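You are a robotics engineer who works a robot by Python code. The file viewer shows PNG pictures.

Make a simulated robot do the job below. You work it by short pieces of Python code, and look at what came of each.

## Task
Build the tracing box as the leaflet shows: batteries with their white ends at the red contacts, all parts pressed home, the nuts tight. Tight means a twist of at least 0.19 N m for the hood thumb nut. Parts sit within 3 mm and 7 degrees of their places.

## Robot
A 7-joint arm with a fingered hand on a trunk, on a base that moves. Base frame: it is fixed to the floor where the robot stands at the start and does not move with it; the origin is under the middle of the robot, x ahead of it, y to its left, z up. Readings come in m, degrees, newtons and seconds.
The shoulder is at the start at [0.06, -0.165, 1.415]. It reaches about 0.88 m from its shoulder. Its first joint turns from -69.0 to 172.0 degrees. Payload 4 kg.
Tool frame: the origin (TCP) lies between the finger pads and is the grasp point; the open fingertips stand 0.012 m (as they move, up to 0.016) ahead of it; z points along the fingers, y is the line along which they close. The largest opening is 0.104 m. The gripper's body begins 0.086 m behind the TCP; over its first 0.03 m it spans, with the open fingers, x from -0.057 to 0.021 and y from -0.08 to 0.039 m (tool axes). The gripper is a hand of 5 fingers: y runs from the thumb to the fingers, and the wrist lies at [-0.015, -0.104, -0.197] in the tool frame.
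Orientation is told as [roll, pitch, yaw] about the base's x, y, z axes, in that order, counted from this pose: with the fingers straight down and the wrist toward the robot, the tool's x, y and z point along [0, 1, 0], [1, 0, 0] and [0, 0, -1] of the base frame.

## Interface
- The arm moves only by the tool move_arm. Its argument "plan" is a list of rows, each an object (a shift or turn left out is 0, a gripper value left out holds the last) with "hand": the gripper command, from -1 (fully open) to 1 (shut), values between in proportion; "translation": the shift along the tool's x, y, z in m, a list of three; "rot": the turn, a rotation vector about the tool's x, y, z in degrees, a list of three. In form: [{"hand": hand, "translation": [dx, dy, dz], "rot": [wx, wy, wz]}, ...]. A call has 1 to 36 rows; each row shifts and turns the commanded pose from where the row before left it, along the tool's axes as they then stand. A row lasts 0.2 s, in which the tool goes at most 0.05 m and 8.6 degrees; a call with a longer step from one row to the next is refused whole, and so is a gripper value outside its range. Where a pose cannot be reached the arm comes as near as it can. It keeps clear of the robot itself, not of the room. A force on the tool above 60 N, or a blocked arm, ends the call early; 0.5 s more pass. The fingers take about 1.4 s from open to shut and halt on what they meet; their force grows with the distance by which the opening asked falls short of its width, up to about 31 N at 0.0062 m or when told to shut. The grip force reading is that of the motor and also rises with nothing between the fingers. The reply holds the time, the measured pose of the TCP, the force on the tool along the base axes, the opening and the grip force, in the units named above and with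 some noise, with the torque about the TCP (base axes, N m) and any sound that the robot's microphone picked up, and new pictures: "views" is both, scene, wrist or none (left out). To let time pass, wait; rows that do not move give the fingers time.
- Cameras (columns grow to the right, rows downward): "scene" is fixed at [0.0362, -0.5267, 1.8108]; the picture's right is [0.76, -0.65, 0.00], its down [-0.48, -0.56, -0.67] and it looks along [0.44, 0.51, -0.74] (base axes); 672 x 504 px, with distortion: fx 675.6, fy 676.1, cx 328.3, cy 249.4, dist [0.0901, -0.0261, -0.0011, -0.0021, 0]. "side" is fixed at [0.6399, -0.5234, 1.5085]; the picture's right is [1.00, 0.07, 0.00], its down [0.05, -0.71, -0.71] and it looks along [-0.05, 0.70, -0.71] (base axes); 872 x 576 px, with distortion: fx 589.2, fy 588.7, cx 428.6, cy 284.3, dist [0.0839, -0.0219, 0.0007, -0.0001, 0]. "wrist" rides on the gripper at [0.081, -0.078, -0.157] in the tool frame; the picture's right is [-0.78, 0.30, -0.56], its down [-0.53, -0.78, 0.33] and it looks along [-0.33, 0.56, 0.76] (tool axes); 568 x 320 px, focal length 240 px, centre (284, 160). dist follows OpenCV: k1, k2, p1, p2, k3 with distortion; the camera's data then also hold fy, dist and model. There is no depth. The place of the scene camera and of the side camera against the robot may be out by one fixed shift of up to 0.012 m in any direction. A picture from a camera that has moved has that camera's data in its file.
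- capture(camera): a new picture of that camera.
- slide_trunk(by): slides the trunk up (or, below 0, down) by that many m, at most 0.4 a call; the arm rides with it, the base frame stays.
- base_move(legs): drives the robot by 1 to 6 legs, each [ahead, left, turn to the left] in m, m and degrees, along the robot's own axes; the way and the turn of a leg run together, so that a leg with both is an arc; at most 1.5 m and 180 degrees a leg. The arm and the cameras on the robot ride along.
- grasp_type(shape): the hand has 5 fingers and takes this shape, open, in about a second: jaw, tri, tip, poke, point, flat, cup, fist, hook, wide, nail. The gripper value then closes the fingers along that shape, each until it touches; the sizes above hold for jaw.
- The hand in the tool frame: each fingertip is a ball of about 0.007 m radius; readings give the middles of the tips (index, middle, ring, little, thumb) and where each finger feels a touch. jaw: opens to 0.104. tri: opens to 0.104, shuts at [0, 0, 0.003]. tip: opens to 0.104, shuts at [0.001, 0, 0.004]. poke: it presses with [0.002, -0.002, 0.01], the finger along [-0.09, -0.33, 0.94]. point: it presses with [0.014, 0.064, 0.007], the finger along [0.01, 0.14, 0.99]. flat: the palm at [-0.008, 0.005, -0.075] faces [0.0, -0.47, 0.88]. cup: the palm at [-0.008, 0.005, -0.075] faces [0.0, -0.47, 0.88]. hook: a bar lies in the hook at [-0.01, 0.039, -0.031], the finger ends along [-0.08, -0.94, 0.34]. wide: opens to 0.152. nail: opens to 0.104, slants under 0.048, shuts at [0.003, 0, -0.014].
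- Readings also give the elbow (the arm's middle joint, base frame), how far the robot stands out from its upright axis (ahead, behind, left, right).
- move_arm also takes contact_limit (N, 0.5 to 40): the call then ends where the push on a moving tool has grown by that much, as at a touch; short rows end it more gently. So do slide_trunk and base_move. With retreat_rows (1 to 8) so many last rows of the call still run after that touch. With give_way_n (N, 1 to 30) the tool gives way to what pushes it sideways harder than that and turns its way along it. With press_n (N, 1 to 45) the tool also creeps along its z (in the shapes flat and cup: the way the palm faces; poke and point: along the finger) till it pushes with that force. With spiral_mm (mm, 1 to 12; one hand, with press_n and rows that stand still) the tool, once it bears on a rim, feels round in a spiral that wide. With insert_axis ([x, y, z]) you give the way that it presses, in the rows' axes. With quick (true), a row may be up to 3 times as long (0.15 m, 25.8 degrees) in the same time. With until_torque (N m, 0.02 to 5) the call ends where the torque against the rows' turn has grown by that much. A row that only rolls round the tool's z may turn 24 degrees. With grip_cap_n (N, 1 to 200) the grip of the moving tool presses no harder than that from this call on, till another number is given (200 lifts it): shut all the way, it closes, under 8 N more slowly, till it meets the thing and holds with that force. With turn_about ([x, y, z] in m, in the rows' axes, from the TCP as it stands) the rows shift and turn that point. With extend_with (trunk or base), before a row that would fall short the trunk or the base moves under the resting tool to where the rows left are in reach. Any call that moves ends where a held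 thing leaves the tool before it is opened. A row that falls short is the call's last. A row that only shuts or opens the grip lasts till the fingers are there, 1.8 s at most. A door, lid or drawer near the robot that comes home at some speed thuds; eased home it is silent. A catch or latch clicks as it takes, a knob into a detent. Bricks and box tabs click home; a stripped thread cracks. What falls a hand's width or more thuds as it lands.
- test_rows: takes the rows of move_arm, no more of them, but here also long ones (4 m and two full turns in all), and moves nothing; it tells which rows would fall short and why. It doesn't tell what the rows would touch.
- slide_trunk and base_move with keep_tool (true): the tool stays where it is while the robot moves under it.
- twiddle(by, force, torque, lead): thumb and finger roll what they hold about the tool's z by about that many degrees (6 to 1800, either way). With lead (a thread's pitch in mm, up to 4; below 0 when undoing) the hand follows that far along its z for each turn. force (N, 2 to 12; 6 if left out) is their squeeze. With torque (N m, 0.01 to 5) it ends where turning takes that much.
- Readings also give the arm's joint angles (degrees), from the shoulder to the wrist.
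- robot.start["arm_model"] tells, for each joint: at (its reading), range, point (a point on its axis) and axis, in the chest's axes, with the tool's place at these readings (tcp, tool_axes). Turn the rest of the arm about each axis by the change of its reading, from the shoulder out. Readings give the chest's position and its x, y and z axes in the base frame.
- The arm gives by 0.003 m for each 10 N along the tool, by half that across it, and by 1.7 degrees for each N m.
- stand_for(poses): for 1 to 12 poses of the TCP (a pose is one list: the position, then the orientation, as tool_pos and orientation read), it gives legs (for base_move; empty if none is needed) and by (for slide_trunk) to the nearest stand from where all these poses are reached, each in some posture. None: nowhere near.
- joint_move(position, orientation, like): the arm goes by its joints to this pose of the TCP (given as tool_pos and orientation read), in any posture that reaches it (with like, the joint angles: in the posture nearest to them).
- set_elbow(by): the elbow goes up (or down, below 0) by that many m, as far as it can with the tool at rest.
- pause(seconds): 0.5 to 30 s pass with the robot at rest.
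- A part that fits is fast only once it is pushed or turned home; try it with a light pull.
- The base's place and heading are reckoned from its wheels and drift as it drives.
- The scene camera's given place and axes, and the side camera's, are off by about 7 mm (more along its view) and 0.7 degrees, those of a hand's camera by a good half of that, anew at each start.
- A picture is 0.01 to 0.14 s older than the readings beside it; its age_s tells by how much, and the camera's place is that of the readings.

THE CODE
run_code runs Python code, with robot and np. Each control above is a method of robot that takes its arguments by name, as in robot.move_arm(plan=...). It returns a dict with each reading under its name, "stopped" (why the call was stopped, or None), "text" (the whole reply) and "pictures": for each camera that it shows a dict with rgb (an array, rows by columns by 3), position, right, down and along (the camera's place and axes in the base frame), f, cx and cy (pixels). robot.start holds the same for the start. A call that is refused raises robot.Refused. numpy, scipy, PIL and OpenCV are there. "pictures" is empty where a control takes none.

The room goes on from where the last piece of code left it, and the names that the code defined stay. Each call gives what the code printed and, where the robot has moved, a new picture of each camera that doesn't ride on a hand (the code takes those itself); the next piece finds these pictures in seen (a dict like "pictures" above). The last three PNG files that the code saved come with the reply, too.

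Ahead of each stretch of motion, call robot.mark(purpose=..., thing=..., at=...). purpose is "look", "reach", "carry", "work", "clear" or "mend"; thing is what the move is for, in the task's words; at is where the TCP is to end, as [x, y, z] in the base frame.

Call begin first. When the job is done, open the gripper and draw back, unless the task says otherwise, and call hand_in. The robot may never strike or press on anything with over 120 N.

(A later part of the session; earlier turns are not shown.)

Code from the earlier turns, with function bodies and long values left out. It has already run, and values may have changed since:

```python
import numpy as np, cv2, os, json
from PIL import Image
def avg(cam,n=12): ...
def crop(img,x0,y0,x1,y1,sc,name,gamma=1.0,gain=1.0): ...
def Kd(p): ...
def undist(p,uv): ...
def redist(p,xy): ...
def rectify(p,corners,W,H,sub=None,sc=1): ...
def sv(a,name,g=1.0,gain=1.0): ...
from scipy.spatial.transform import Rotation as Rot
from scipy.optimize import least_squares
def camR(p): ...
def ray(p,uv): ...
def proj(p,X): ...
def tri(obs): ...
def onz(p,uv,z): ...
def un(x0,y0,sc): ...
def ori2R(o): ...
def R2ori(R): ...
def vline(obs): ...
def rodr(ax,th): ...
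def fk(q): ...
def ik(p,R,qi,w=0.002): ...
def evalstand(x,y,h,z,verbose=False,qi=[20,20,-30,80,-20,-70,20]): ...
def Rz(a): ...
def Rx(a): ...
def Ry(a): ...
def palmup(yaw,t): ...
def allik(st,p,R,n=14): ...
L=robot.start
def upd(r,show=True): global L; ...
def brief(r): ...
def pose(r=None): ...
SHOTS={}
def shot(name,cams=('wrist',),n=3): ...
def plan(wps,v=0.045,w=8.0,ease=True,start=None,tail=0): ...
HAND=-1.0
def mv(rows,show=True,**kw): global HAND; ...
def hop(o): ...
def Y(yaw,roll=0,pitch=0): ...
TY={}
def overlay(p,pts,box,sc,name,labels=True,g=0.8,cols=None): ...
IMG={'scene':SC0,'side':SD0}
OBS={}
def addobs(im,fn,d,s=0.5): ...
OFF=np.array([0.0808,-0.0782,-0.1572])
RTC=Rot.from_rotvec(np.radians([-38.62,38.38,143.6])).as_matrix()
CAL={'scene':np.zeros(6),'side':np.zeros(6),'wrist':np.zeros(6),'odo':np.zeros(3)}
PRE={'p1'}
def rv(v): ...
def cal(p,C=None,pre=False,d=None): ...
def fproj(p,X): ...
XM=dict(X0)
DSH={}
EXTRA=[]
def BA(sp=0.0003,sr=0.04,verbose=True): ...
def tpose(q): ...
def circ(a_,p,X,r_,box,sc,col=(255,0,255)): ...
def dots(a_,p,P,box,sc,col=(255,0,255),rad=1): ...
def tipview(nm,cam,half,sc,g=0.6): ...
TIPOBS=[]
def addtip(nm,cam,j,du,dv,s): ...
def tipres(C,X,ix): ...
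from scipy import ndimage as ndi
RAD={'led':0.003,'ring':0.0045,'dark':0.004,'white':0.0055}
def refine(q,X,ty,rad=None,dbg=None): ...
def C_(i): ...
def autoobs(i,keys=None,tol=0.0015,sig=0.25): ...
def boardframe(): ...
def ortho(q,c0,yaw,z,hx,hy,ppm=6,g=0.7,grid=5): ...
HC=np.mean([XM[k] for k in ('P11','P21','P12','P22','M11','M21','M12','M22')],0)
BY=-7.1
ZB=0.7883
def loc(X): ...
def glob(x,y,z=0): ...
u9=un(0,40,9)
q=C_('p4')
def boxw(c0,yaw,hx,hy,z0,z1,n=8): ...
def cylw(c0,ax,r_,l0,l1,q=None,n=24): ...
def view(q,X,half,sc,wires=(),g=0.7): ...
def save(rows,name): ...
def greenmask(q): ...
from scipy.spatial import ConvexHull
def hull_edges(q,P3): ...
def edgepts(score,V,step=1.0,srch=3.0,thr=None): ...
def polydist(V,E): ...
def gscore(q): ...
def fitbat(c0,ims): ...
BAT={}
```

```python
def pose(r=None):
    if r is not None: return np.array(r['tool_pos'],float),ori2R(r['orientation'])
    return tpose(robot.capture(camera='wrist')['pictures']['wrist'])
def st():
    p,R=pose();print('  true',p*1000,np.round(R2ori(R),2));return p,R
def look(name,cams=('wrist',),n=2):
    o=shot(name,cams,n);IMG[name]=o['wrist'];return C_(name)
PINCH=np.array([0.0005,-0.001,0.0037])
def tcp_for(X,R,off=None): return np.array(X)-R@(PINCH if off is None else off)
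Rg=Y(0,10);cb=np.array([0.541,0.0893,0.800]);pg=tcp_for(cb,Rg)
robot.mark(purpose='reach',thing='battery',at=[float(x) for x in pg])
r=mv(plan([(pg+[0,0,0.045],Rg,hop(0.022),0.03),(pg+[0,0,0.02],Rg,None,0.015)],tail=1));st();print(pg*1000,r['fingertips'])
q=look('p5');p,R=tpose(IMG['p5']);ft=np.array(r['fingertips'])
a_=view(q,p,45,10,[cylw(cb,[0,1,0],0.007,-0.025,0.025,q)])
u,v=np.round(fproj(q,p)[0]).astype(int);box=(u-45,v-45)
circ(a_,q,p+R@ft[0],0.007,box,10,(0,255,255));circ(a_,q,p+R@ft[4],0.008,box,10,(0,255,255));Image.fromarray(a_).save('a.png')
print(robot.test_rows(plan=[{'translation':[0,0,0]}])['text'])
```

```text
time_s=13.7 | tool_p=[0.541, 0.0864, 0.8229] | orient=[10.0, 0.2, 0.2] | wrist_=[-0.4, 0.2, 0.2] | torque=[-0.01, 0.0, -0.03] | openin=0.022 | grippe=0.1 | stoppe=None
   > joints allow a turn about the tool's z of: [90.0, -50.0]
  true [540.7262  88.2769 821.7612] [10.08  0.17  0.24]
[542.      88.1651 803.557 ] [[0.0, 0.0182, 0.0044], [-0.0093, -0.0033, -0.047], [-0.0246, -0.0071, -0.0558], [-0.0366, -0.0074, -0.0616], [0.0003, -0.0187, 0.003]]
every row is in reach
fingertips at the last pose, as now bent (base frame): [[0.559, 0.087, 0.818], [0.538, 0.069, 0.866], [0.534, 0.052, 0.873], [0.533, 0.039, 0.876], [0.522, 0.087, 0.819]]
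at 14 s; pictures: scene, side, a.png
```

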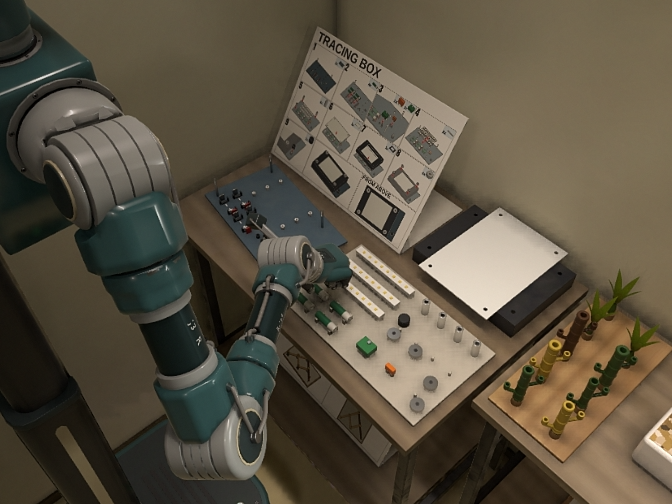

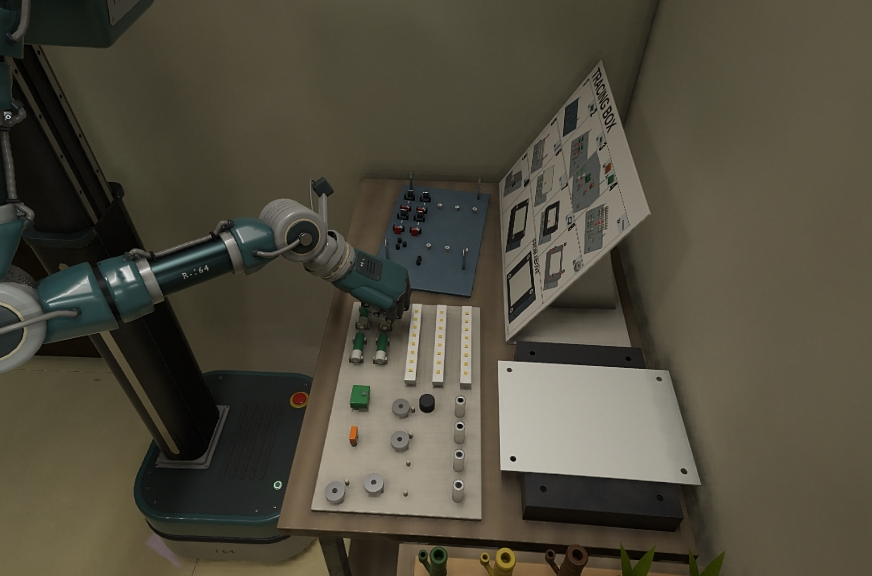

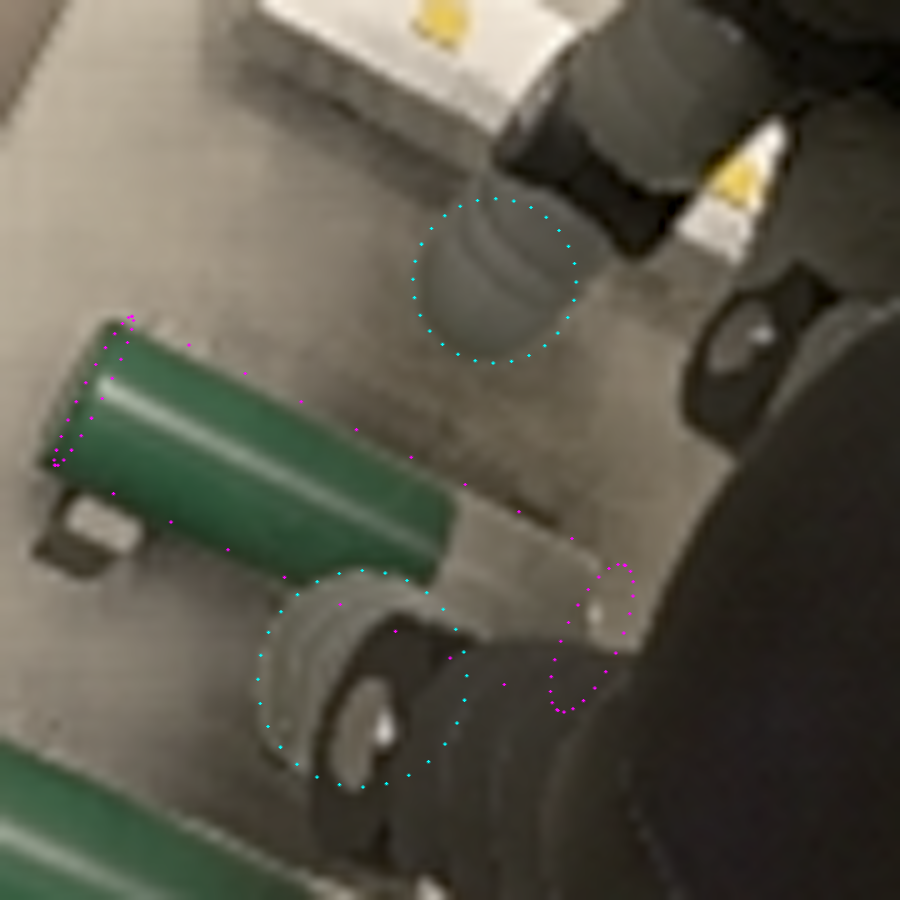

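```python
def locate(i,keys=None,iters=3,sp=0.001,sr=0.15,tol=0.003,verbose=True):
    """per-shot pose correction from map marks"""
    DSH.setdefault(i,np.zeros(6))
    for it in range(iters):
        q=C_(i);ob={}
        for k in keys or TY:
            r_=refine(q,XM[k],TY[k])
            if r_ is not None and np.linalg.norm(r_[1]-XM[k])<(tol if it==0 else 0.0012) and abs(r_[2]/SZ[TY[k]]-1)<0.22: ob[k]=r_[0]
        if not ob: print('no marks');return ob
        Xs=np.array([XM[k] for k in ob]);U=np.array(list(ob.values()))
        fn=lambda d:np.r_[((fproj(cal(IMG[i],None,False,d),Xs)-U)/0.25).ravel(),d[:3]/sp,d[3:]/np.radians(sr)]
        r_=least_squares(fn,DSH[i],x_scale=0.001,loss='soft_l1',f_scale=1.5);DSH[i]=r_.x
    if verbose: print(i,list(ob),'rms px',round(np.sqrt(np.mean((r_.fun[:-6]*0.25)**2)),2),'d',DSH[i][:3]*1000,np.degrees(DSH[i][3:]))
    return ob
SZ={}
for ty in RAD:
    v_=[refine(C_('p4'),XM[k],ty) for k in TY if TY[k]==ty and ('p4',k) in OBS];v_=[x[2] for x in v_ if x];SZ[ty]=np.median(v_);print(ty,np.array(v_)*1000)
for k in TY:
    if k[0]=='M': TY[k]='minus'
RAD['minus']=0.0055;SZ['minus']=refine(C_('p3'),XM['M22'],'minus')[2];SZ['white']=refine(C_('p3'),XM['P22'],'white')[2];print(SZ)
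ob=locate('p5')
for k,uv in ob.items(): OBS[('p5',k)]=(uv,0.25)
BA(sp=0.001,sr=0.15)
for nm in ('p2','p3','p4','p5'):
    pc,Rc=tpose(IMG[nm]);pr,Rr=pose(IMG[nm]['L']);d_=DSH[nm];pv=IMG[nm]['position']+d_[:3]-rv(d_[3:])@Rc@OFF
    print(nm,'vision-cam',(pv-pc)*1000,'reading-cam',(pr-pc)*1000,np.degrees(Rot.from_matrix(Rr@Rc.T).as_rotvec()))
overlay(IMG['p5'],ob,(0,0,568,320),2,'a.png');
```

```text
led [2.2778 2.209  2.2624 2.2575 2.2813 2.2771 2.3221 2.4175 2.3405 2.3683 2.3554]
ring [3.8671 3.7416 3.9485 3.8282 3.8336 3.7952]
dark [3.1554 3.172  2.7081 2.9506 3.0518]
white [3.2873 3.297  2.0428]
{'led': np.float64(0.0022813080982420977), 'ring': np.float64(0.003830883711381476), 'dark': np.float64(0.00305184325772765), 'white': np.float64(0.003461844481605105), 'minus': np.float64(0.002305596473641757)}
p5 ['L10', 'L12', 'L20', 'L21', 'L30', 'L31', 'L32', 's1R', 's2R', 's3R', 'dNL', 'dNR', 'dFL', 'dFR', 'hNL', 'hNR', 'hFL', 'hFR', 'P22'] rms px 0.15 d [ 0.1211 -0.9123  0.0959] [-0.0287 -0.1375  0.1211]
scene [ 4.7508  3.6246 -2.7558] [-0.5708  0.0369  0.5629]
side [ 3.501  -3.6034 -9.5877] [-0.1326  0.3983  0.125 ]
wrist [ 2.1727 -1.3041 -0.9528] [0.1186 0.3612 0.0472]
wrist sd [0.6106 0.4971 0.7712] [0.1207 0.119  0.1578] odo [-0.0004 -0.0051  0.0031]
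p1 47 rms 0.23 worst s1R 0.89 (array([-0.11, -0.12, -0.57]), array([0.05, 0.09, 0.  ]))
p2 25 rms 0.37 worst s3L 0.85 (array([-0.06,  0.93,  0.42]), array([-0.08, -0.04, -0.06]))
p3 18 rms 0.31 worst bFR 1.04 (array([-0.18,  0.21, -0.61]), array([-0.03,  0.1 , -0.  ]))
p4 31 rms 0.16 worst hNL 0.44 (array([-0.39, -0.16,  0.17]), array([ 0.06, -0.06, -0.04]))
p5 19 rms 0.12 worst hFL 0.29 (array([ 0.05, -0.68,  0.34]), array([-0.03, -0.09,  0.08]))
scene 86 rms 0.32 worst bNL 1.26 
side 86 rms 0.28 worst bNL 1.23 
p2 vision-cam [-0.0447  0.6183  0.5848] reading-cam [0.4852 1.2221 0.687 ] [-0.0327  0.0263  0.1165]
p3 vision-cam [-0.4477  0.1232 -0.6958] reading-cam [-0.9082  1.0523 -1.0728] [-0.0263 -0.0068  0.0808]
p4 vision-cam [-0.2318 -0.027   0.1997] reading-cam [-0.0059 -1.3004  1.2601] [ 0.0413 -0.0616 -0.0746]
p5 vision-cam [ 0.3815 -0.6651  0.4893] reading-cam [ 0.2738 -1.8769  1.1388] [-0.0767  0.0332 -0.0399]
at 14 s; pictures: a.png
```

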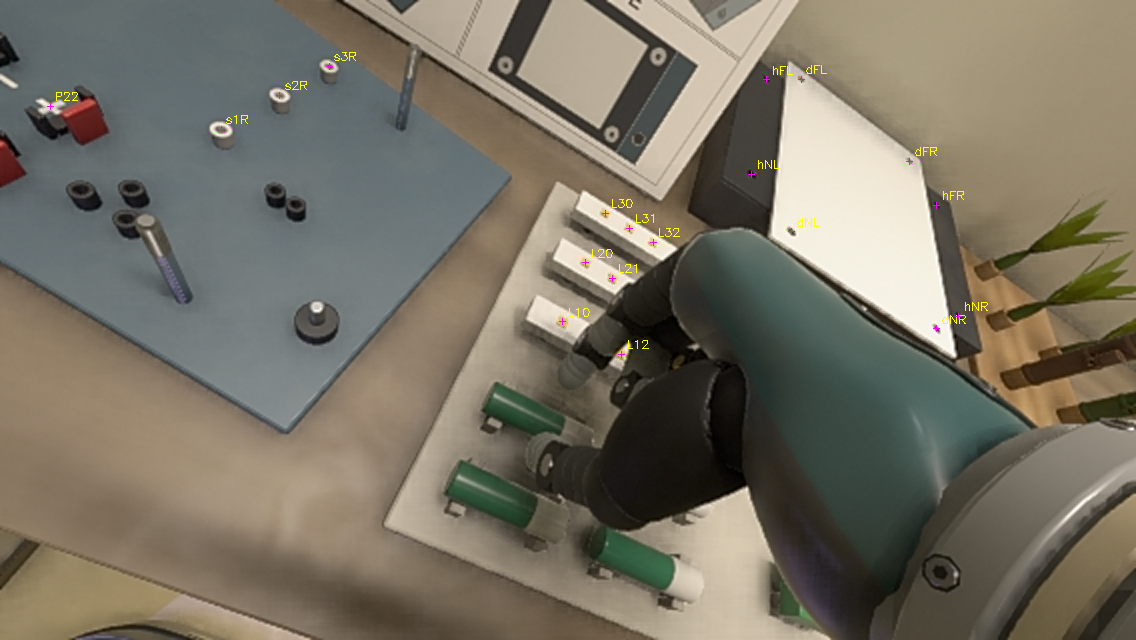

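```python
def vpose(i):
    q=IMG[i];d_=DSH.get(i,np.zeros(6));R=rv(d_[3:])@camR(q)@RTC.T
    pc=C_(i)['position'];return pc-R@(OFF+CAL['wrist'][:3]),R
NS=[0]
def here(keys=None,verbose=False,cams=('wrist',)):
    """picture, located by marks; returns name,p,R"""
    global CUR
    NS[0]+=1;nm=f'w{NS[0]}';look(nm,cams)
    pc,Rc=tpose(IMG[nm])
    if L.get('tool_pos') is not None:
        pr,Rr=pose(L)
        if np.linalg.norm(pr-pc)<0.004:
            w_=Rot.from_matrix(Rr@Rc.T).as_rotvec()/2; Rm=rv(w_)@Rc; pm=(pr+pc)/2
            q=IMG[nm];Rk=Rm@RTC;q.update(position=pm+Rm@OFF,right=Rk[:,0],down=Rk[:,1],along=Rk[:,2],_R=Rk)
    ob=locate(nm,keys,sp=0.0006,sr=0.08,verbose=verbose);IMG[nm]['ob']=ob
    p,R=vpose(nm);CUR=(p,R);print(f'  {nm} [{len(ob)}] at',np.round(p*1000,1),np.round(R2ori(R),2),'corr',np.round(DSH[nm][:3]*1000,1))
    return nm,p,R
for k,ims in (('FL',['p4','p1','side','scene']),('NL',['p5','p4','p1','side','scene']),('NR',['p5','p4','p1','side','scene']),('FR',['p1','side','scene'])):
    x,er=fitbat(BAT[k][:3],ims);BAT[k]=x;print(k,x*1000,er)
HC=np.mean([XM[k] for k in ('P11','P21','P12','P22','M11','M21','M12','M22')],0);print(HC)
PINCH=np.array([0.0003,0.0,0.0037])
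cb=BAT['FL'][:3]+[0,0,0];pg=tcp_for(cb,Rg);print(pg*1000,vpose('p5')[0]*1000)
r=mv(plan([(pg,Rg,None,0.005)],start=vpose('p5')),contact_limit=4)
nm,p,R=here();print(r['fingertips'])
save([[view(C_(nm),p,45,10,[cylw(cb,[0,1,0],0.007,-0.025,0.025,C_(nm))])]],'a.png')
```

```text
FL [540.8054  89.6873 799.9451   0.137    7.1009  33.2385] 0.33460712670309367
NL [504.9505  89.6299 800.0583   0.2278   7.053   33.3861] 0.3492651926968347
NR [504.8416  23.8981 800.2589  -0.0557   7.0129  33.3036] 0.34053411150998025
FR [540.6964  23.7258 800.0649  -0.4657   7.3412  32.397 ] 0.38401524922727637
[0.5612 0.3616 0.7884]
[540.8054  88.7494 803.5368] [541.1126  87.613  822.2536]
time_s=15.0 | tool_p=[0.5401, 0.0871, 0.8024] | orient=[10.1, 0.2, -0.2] | wrist_=[0.4, 0.1, 0.1] | torque=[-0.01, 0.01, 0.0] | openin=0.022 | grippe=0.0 | stoppe=None
   > joints allow a turn about the tool's z of: [80.0, -50.0]
  w1 [18] at [540.6  88.1 803.4] [10.09  0.17 -0.17] corr [-0.   0.3  0.3]
[[0.0, 0.0182, 0.0044], [-0.0093, -0.0033, -0.047], [-0.0246, -0.0071, -0.0558], [-0.0366, -0.0074, -0.0616], [0.0003, -0.0187, 0.003]]
at 15 s; pictures: scene, side, a.png
```

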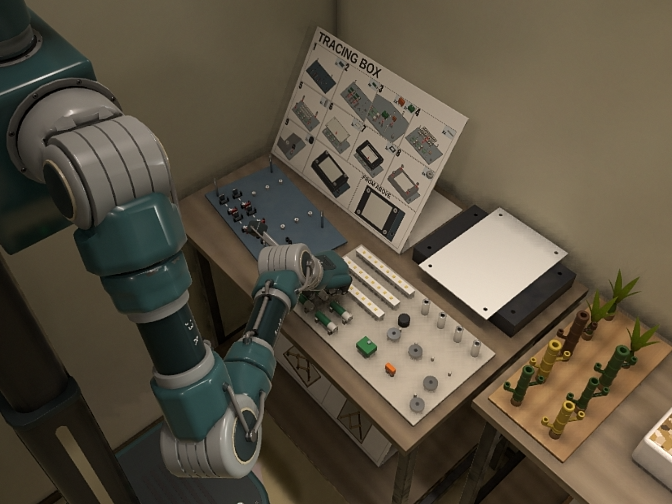

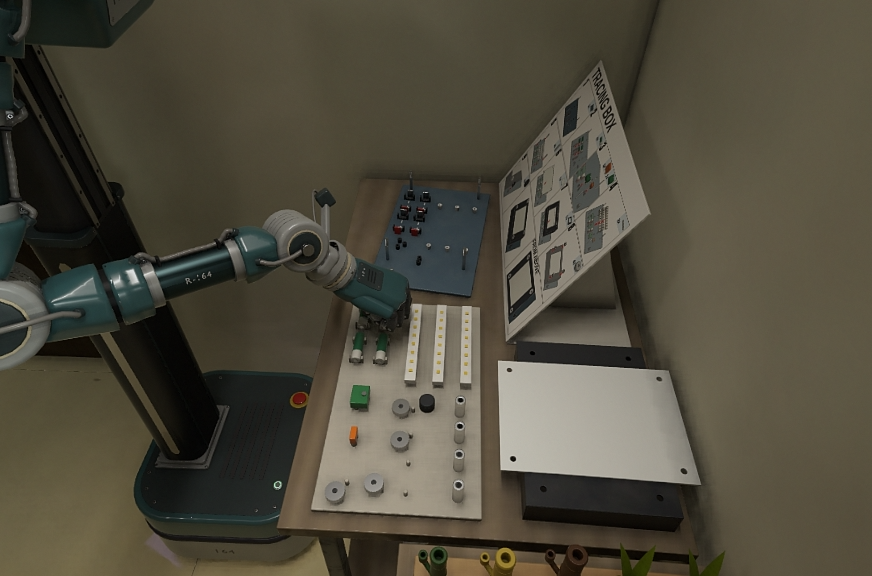

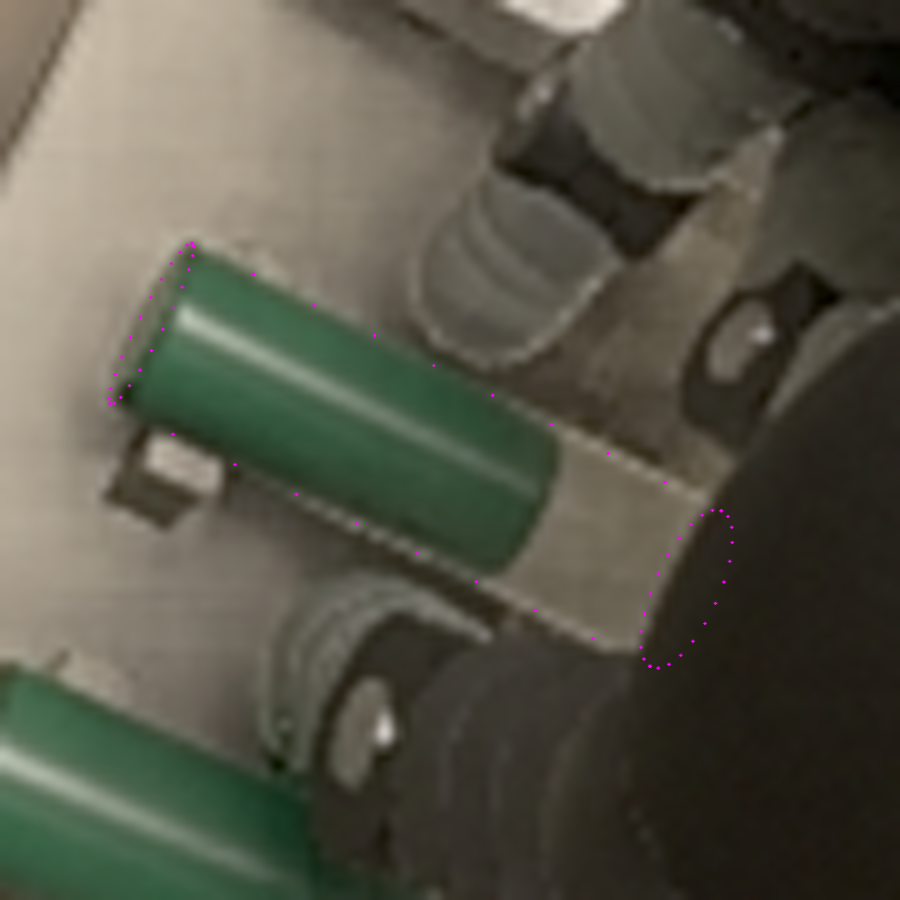

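```python
r=mv([{'hand':1.0}],grip_cap_n=14)
nm,p,R=here();print(r['fingertips'])
save([[view(C_(nm),p,45,10,[cylw(cb,[0,1,0],0.007,-0.025,0.025,C_(nm))])]],'a.png')
```

```text
time_s=16.3 | tool_p=[0.5402, 0.0871, 0.8024] | orient=[10.2, 0.2, -0.2] | wrist_=[0.3, 0.8, -0.2] | torque=[0.02, 0.02, -0.01] | openin=0.0131 | grippe=14.6 | stoppe=None
   > mean force: [0.18, -0.07, 0.22]
   > touch: [[0.0016, 0.007, 0.0036], -, -, -, [-0.0004, -0.0074, 0.0035]]
   > joints allow a turn about the tool's z of: [80.0, -50.0]
  w2 [18] at [540.7  88.2 803.4] [10.1   0.16 -0.18] corr [-0.1  0.5  0.3]
[[0.0006, 0.0105, 0.0037], [-0.0083, -0.003, -0.0521], [-0.0261, -0.0069, -0.0603], [-0.0361, -0.008, -0.0671], [-0.0002, -0.0123, 0.0019]]
at 16 s; pictures: scene, side, a.png
```

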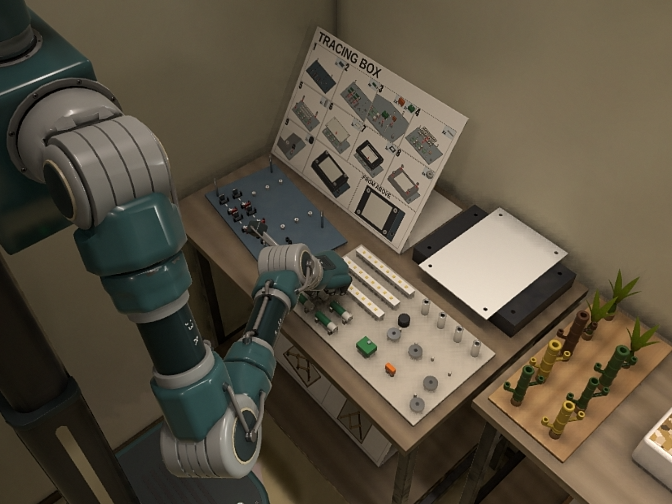

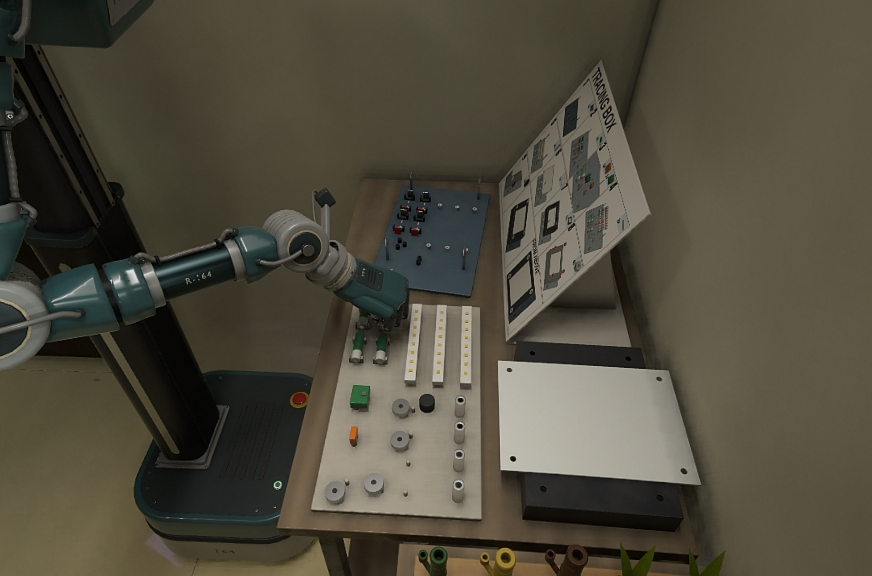

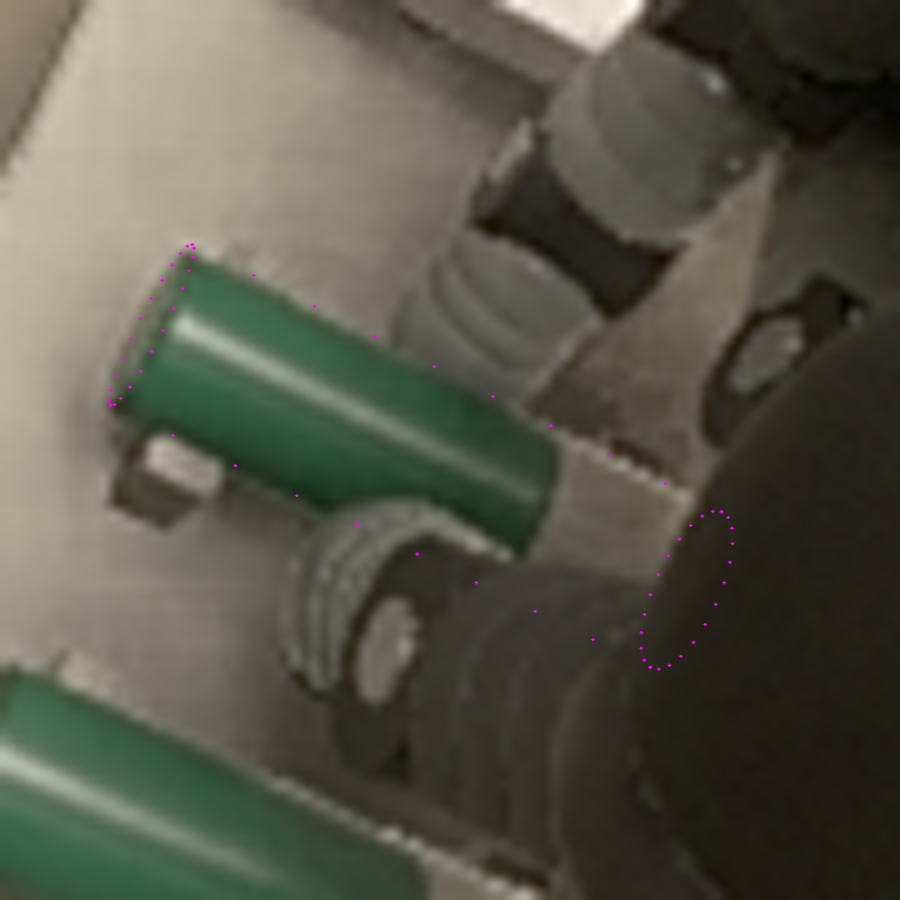

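```python
def inhand(c0,Robj,pR=None):
    p,R=pR or CUR; return R.T@(np.asarray(c0)-p),R.T@Robj
def tool_for(c0,Robj,ih):
    R=Robj@ih[1].T; return np.asarray(c0)-R@ih[0],R
def obj_at(ih,pR=None):
    p,R=pR or CUR; return p+R@ih[0],R@ih[1]
def fl(p): return [float(x) for x in p]
Z=np.array([0,0,1.])
ih=inhand(cb+[-0.0002,0,0],np.eye(3))
seat=glob(16,31,10.0);pt,Rt=tool_for(seat,Rz(BY),ih);print(pt,R2ori(Rt))
robot.mark(purpose='carry',thing='battery',at=fl(pt))
p,R=CUR
r=mv(plan([(p+Z*0.015,R,None,0.012),(p+[0,0.02,0.058],R,None,0.03),(np.r_[pt[0],pt[1]-0.04,0.862],Rt,None,0.045),(pt+Z*0.04,Rt,None,0.025),(pt+Z*0.02,Rt,None,0.012)],start=CUR,tail=1))
nm,p,R=here(verbose=True);c_,Ro=obj_at(ih)
save([[view(C_(nm),p,45,10,[cylw(c_,Ro[:,1],0.007,-0.025,0.025,C_(nm)),cylw(seat,Rz(BY)[:,1],0.007,-0.025,0.025,C_(nm))])]],'a.png')
overlay(IMG[nm],IMG[nm]['ob'],(0,0,568,320),2,'b.png');
```

```text
[0.5808 0.3889 0.8019] [10.101   0.1554 -7.2821]
time_s=19.8 | tool_p=[0.5805, 0.388, 0.8188] | orient=[10.0, 0.1, -7.0] | wrist_=[-0.5, 0.3, -0.5] | torque=[0.03, 0.01, -0.01] | openin=0.013 | grippe=13.9 | stoppe=None
   > touch: [[0.0008, 0.0067, 0.0027], -, -, -, [0.0003, -0.007, 0.0027]]
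   > joints allow a turn about the tool's z of: [10.0, -80.0]
w3 ['s2L', 's3L', 'dNL', 'hFR', 'P11', 'P12', 'M11', 'M12'] rms px 0.25 d [ 0.6546 -0.1996 -0.0481] [-0.0299 -0.0319 -0.0644]
  w3 [8] at [581.6 388.4 819.5] [10.02  0.01 -7.11] corr [ 0.7 -0.2 -0. ]
at 20 s; pictures: scene, side, a.png, b.png
```

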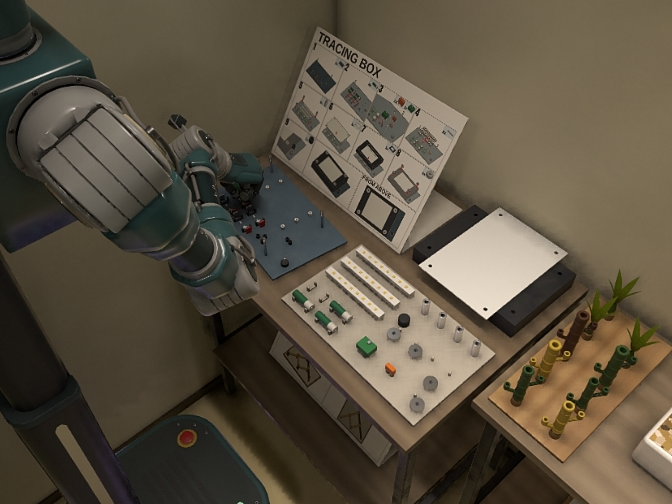

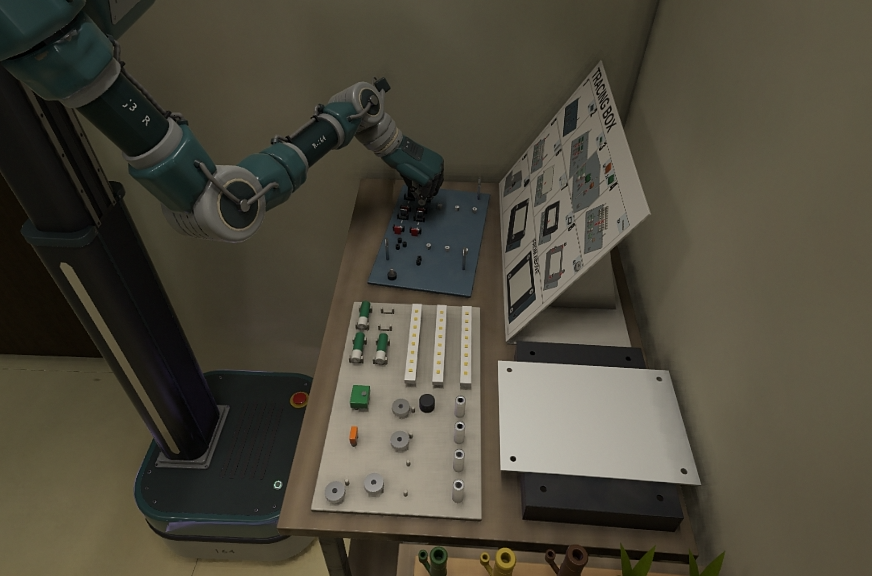

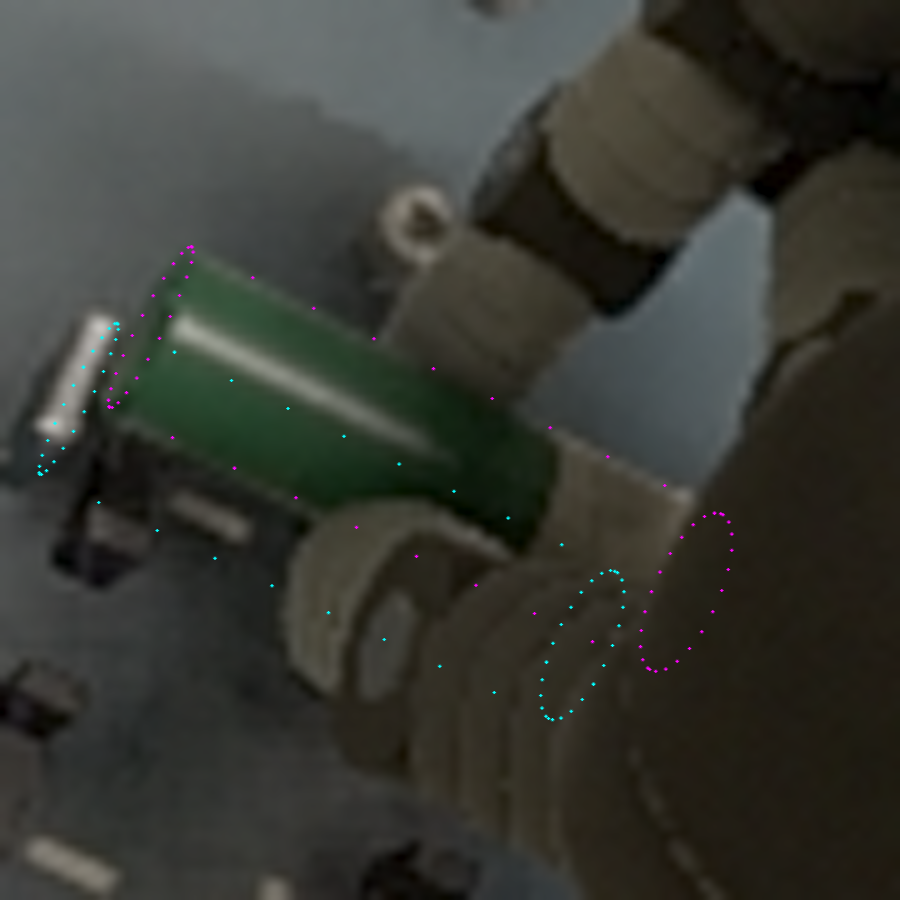

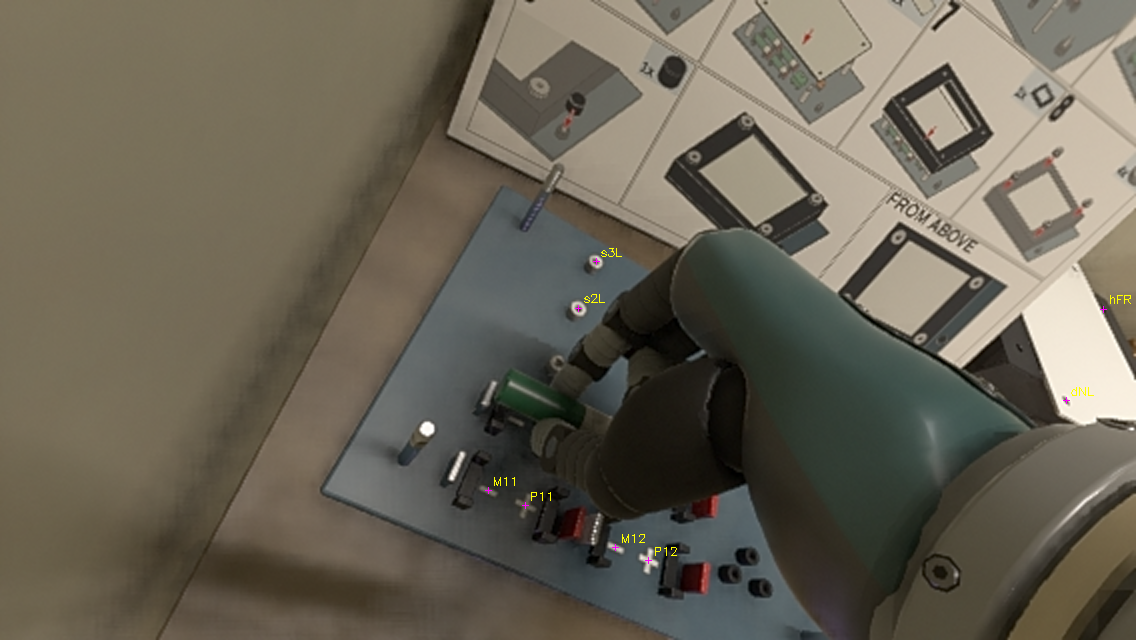

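```python
robot.mark(purpose='work',thing='battery',at=fl(pt))
r=mv(plan([(pt+Z*0.012,Rt,None,0.004),(pt-Z*0.003,Rt,None,0.003)],start=CUR,ease=False),contact_limit=5)
nm,p,R=here();c_,Ro=obj_at(ih);print('obj',loc(c_))
save([[view(C_(nm),p,45,10,[cylw(c_,Ro[:,1],0.007,-0.025,0.025,C_(nm)),cylw(seat,Rz(BY)[:,1],0.007,-0.025,0.025,C_(nm))])]],'a.png')
```

```text
time_s=21.7 | tool_p=[0.5801, 0.3884, 0.8064] | orient=[10.1, 0.3, -7.4] | wrist_=[-0.9, -1.1, 0.0] | torque=[0.02, -0.02, 0.0] | openin=0.013 | grippe=13.8 | stoppe=stopped in row 7: the force on the tool changed by as much as was asked; the commanded pose now lies on the row's line, as far along as the tool got
   > touch: [[0.0012, 0.0073, 0.0032], -, -, -, [-0.0004, -0.0077, 0.0031]]
   > joints allow a turn about the tool's z of: [20.0, -100.0]
   > stopped in row 7: the force on the tool changed by as much as was asked; the commanded pose now lies on the row's line, as far along as the tool got
  w4 [8] at [580.8 388.2 806.2] [10.06  0.2  -7.44] corr [ 0.7 -0.7 -0.7]
obj [16.0687 30.2581 14.3512]
at 22 s; pictures: scene, side, a.png
```

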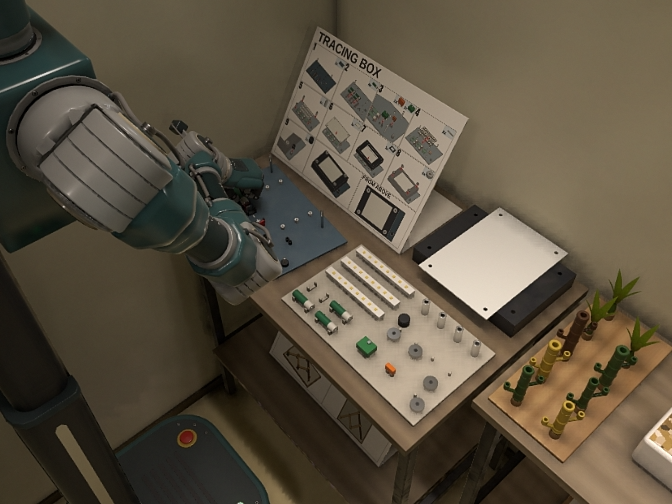

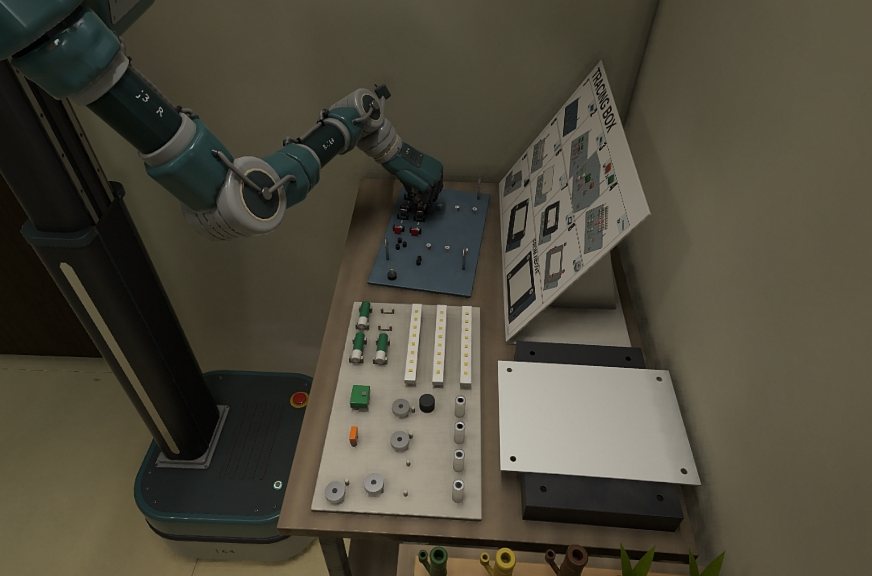

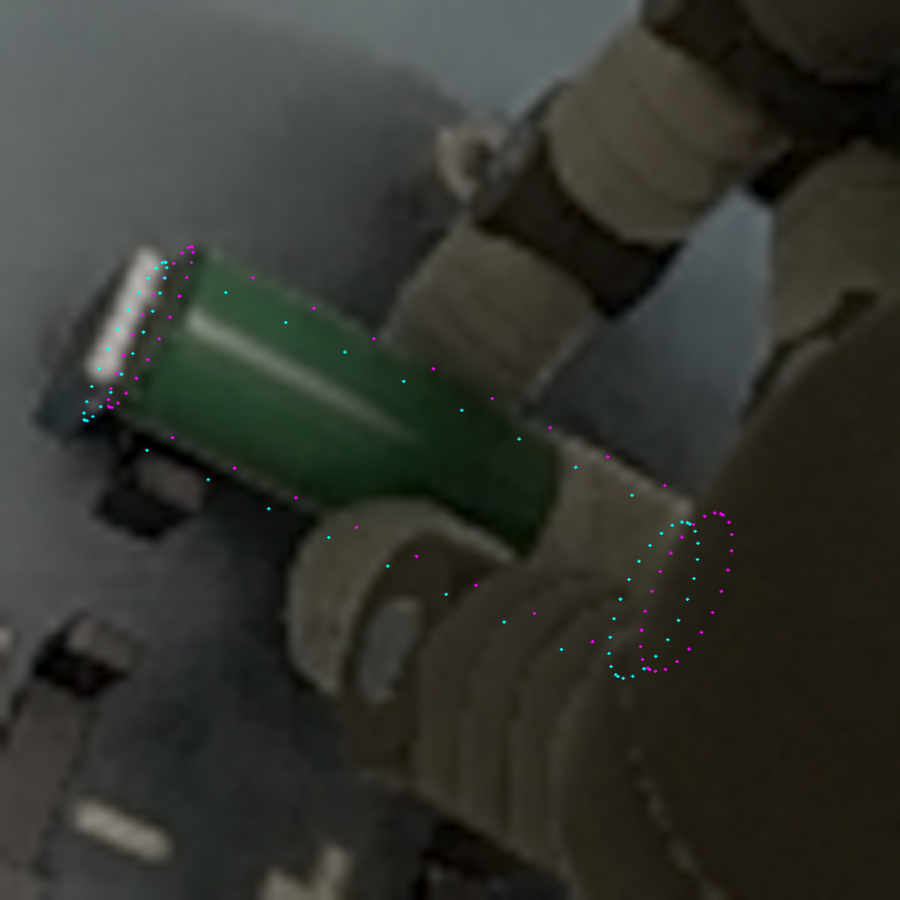

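```python
def press(n,rows=5,**kw):
    p,R=CUR
    return mv([{'hand':HAND} for i in range(rows)],press_n=n,insert_axis=fl(R.T@[0,0,-1.]),**kw)
r=press(12,6)
nm,p,R=here();c_,Ro=obj_at(ih);print('obj',loc(c_))
save([[view(C_(nm),p,45,10,[cylw(c_,Ro[:,1],0.007,-0.025,0.025,C_(nm)),cylw(seat,Rz(BY)[:,1],0.007,-0.025,0.025,C_(nm))])]],'a.png')
```

```text
time_s=23.1 | tool_p=[0.579, 0.3889, 0.8002] | orient=[10.3, 0.0, -7.3] | wrist_=[-0.6, -2.1, 10.8] | torque=[-0.01, 0.0, 0.0] | openin=0.0138 | grippe=13.8 | stoppe=None
   > mean force: [0.18, -1.14, 7.04]
   > touch: [[0.0018, 0.0068, 0.0034], -, -, -, [0.0005, -0.007, 0.0019]]
   > joints allow a turn about the tool's z of: [20.0, -150.0]
   > heard: snap
  w5 [8] at [580.8 388.3 800.5] [10.29 -0.13 -7.39] corr [ 1.1 -0.8 -0.2]
obj [16.0768 30.3804  8.6855]
at 23 s; pictures: scene, side, a.png
```

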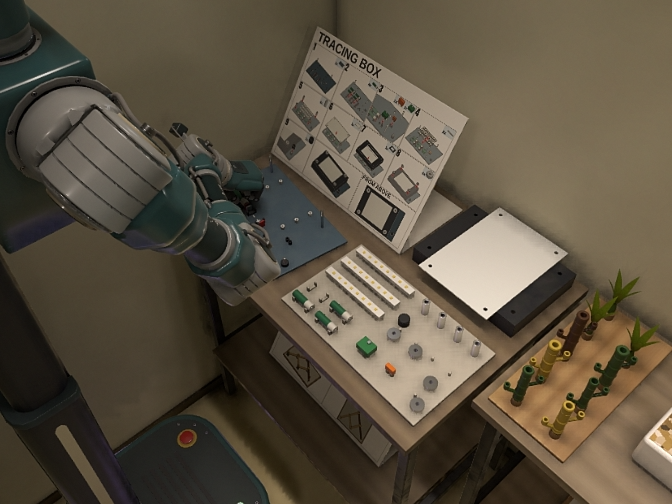

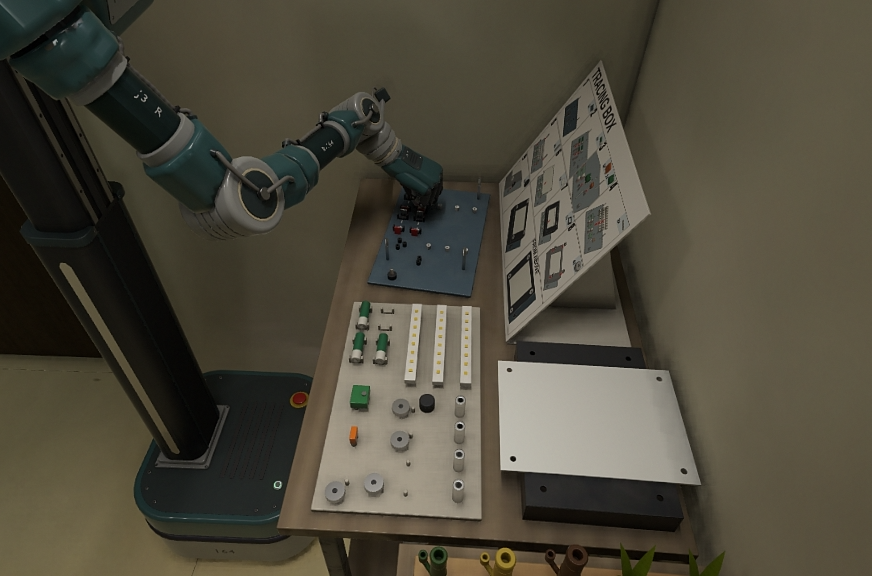

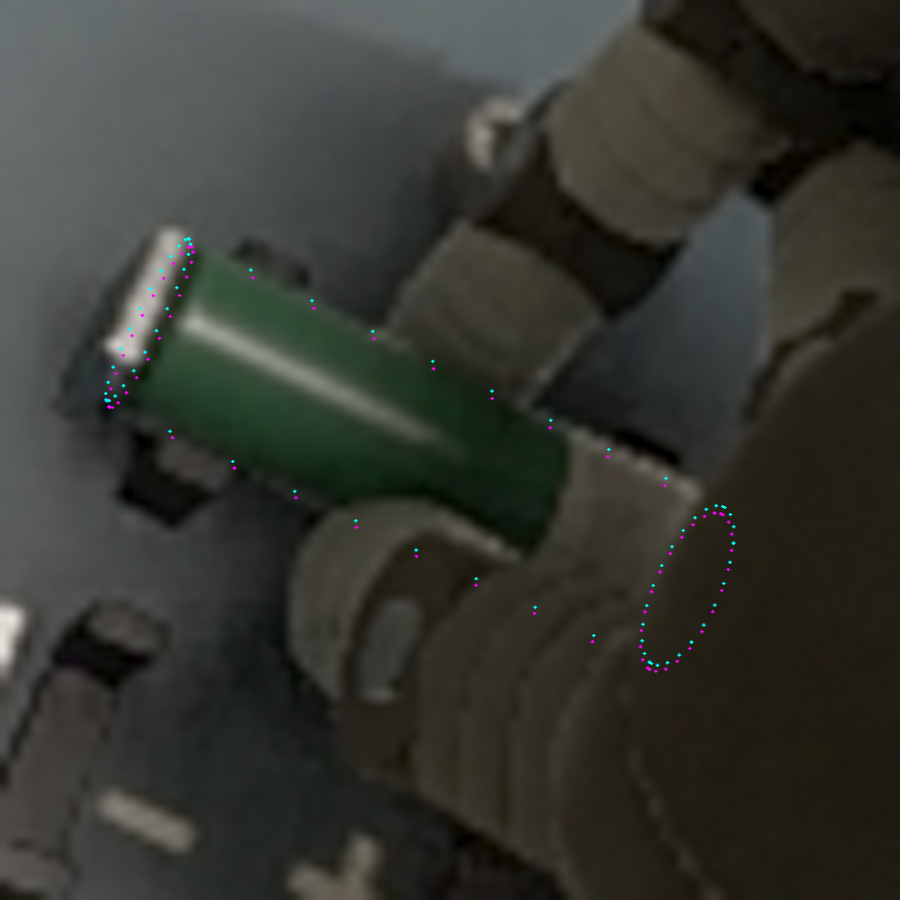

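```python
def rowto(d_,hand=None):
    p,R=CUR; return {'hand':HAND if hand is None else hand,'translation':fl(R.T@np.asarray(d_,float))}
def release_rows(op,unload=0.003):
    global HAND
    rows=([rowto(Z*unload)] if unload else [])+[{'hand':hop(op)}];HAND=hop(op);return rows
def leave(op,up,thing,unload=0.003,v=0.02):
    p,R=CUR;robot.mark(purpose='clear',thing=thing,at=fl(p+Z*up))
    rows=release_rows(op,unload)
    return rows
def fetch_bat(k,Rg,via_z=0.862):
    global cb,pg,ih
    cb=BAT[k][:3].copy();cb[2]=0.800;pg=tcp_for(cb,Rg)
    p,R=CUR
    robot.mark(purpose='reach',thing='battery',at=fl(pg))
    mv(plan([(np.r_[p[0],p[1]-0.02,via_z],R,None,0.035),(np.r_[pg[0],pg[1]+0.04,via_z],Rg,hop(0.022),0.045),(pg+Z*0.04,Rg,None,0.025),(pg+Z*0.02,Rg,None,0.012)],start=CUR,tail=1))
    here()
    r=mv(plan([(pg,Rg,None,0.005)],start=CUR),contact_limit=4)
    if r['stopped']: return False
    r=mv([{'hand':1.0}],grip_cap_n=14)
    nm,p,R=here();ih=inhand(cb,np.eye(3));print(ih[0]*1000)
    save([[view(C_(nm),p,45,10,[cylw(cb,[0,1,0],0.007,-0.025,0.025,C_(nm))])]],'a.png');return True
def letgo(op,up,thing,unload=0.003):
    global CUR
    p,R=CUR;robot.mark(purpose='clear',thing=thing,at=fl(p+Z*up))
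    rows=release_rows(op,unload);rows+=plan([(p+Z*up,R,None,0.015)],start=(p,R),ease=False)
    mv(rows);return here()
nm,p,R=letgo(0.021,0.025,'battery')
save([[view(C_(nm),seat,45,10,[cylw(seat,Rz(BY)[:,1],0.007,-0.025,0.025,C_(nm))])]],'b.png')
fetch_bat('NL',Y(0,10))
```

```text
time_s=25.0 | tool_p=[0.5794, 0.3882, 0.8232] | orient=[10.1, 0.3, -7.4] | wrist_=[1.0, 0.1, 0.1] | torque=[-0.01, -0.01, 0.03] | openin=0.0198 | grippe=0.2 | stoppe=None
   > joints allow a turn about the tool's z of: [30.0, -160.0]
  w6 [8] at [580.9 388.2 823.3] [10.04  0.12 -7.48] corr [ 0.5 -0.5 -0.2]
time_s=27.9 | tool_p=[0.5031, 0.0886, 0.823] | orient=[10.3, 0.1, -0.1] | wrist_=[-0.1, -0.2, 0.2] | torque=[-0.01, 0.01, 0.03] | openin=0.0188 | grippe=0.0 | stoppe=None
   > joints allow a turn about the tool's z of: [90.0, -330.0]
  w7 [25] at [503.6  89.1 822.7] [10.34 -0.01 -0.07] corr [-0.   0.1 -0. ]
time_s=29.2 | tool_p=[0.5037, 0.0877, 0.8058] | orient=[9.7, 0.1, -0.1] | wrist_=[0.2, -0.3, -0.9] | torque=[-0.01, 0.0, 0.01] | openin=0.0188 | grippe=0.1 | stoppe=None
   > joints allow a turn about the tool's z of: [120.0, -330.0]
time_s=31.0 | tool_p=[0.5039, 0.0872, 0.8053] | orient=[9.6, 0.1, -0.1] | wrist_=[1.6, -0.3, 0.7] | torque=[-0.01, -0.01, -0.03] | openin=0.0064 | grippe=13.9 | stoppe=None
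   > mean force: [0.91, -0.37, 0.24]
   > touch: [[0.0015, 0.0067, 0.0051], -, -, -, [0.0004, -0.0078, 0.0041]]
   > joints allow a turn about the tool's z of: [120.0, -330.0]
  w8 [23] at [504.8  87.8 804.9] [ 9.62  0.03 -0.05] corr [ 0.8 -0.4 -0.7]
[0.9802 0.1313 5.0972]
at 31 s; pictures: scene, side, b.png, a.png
```

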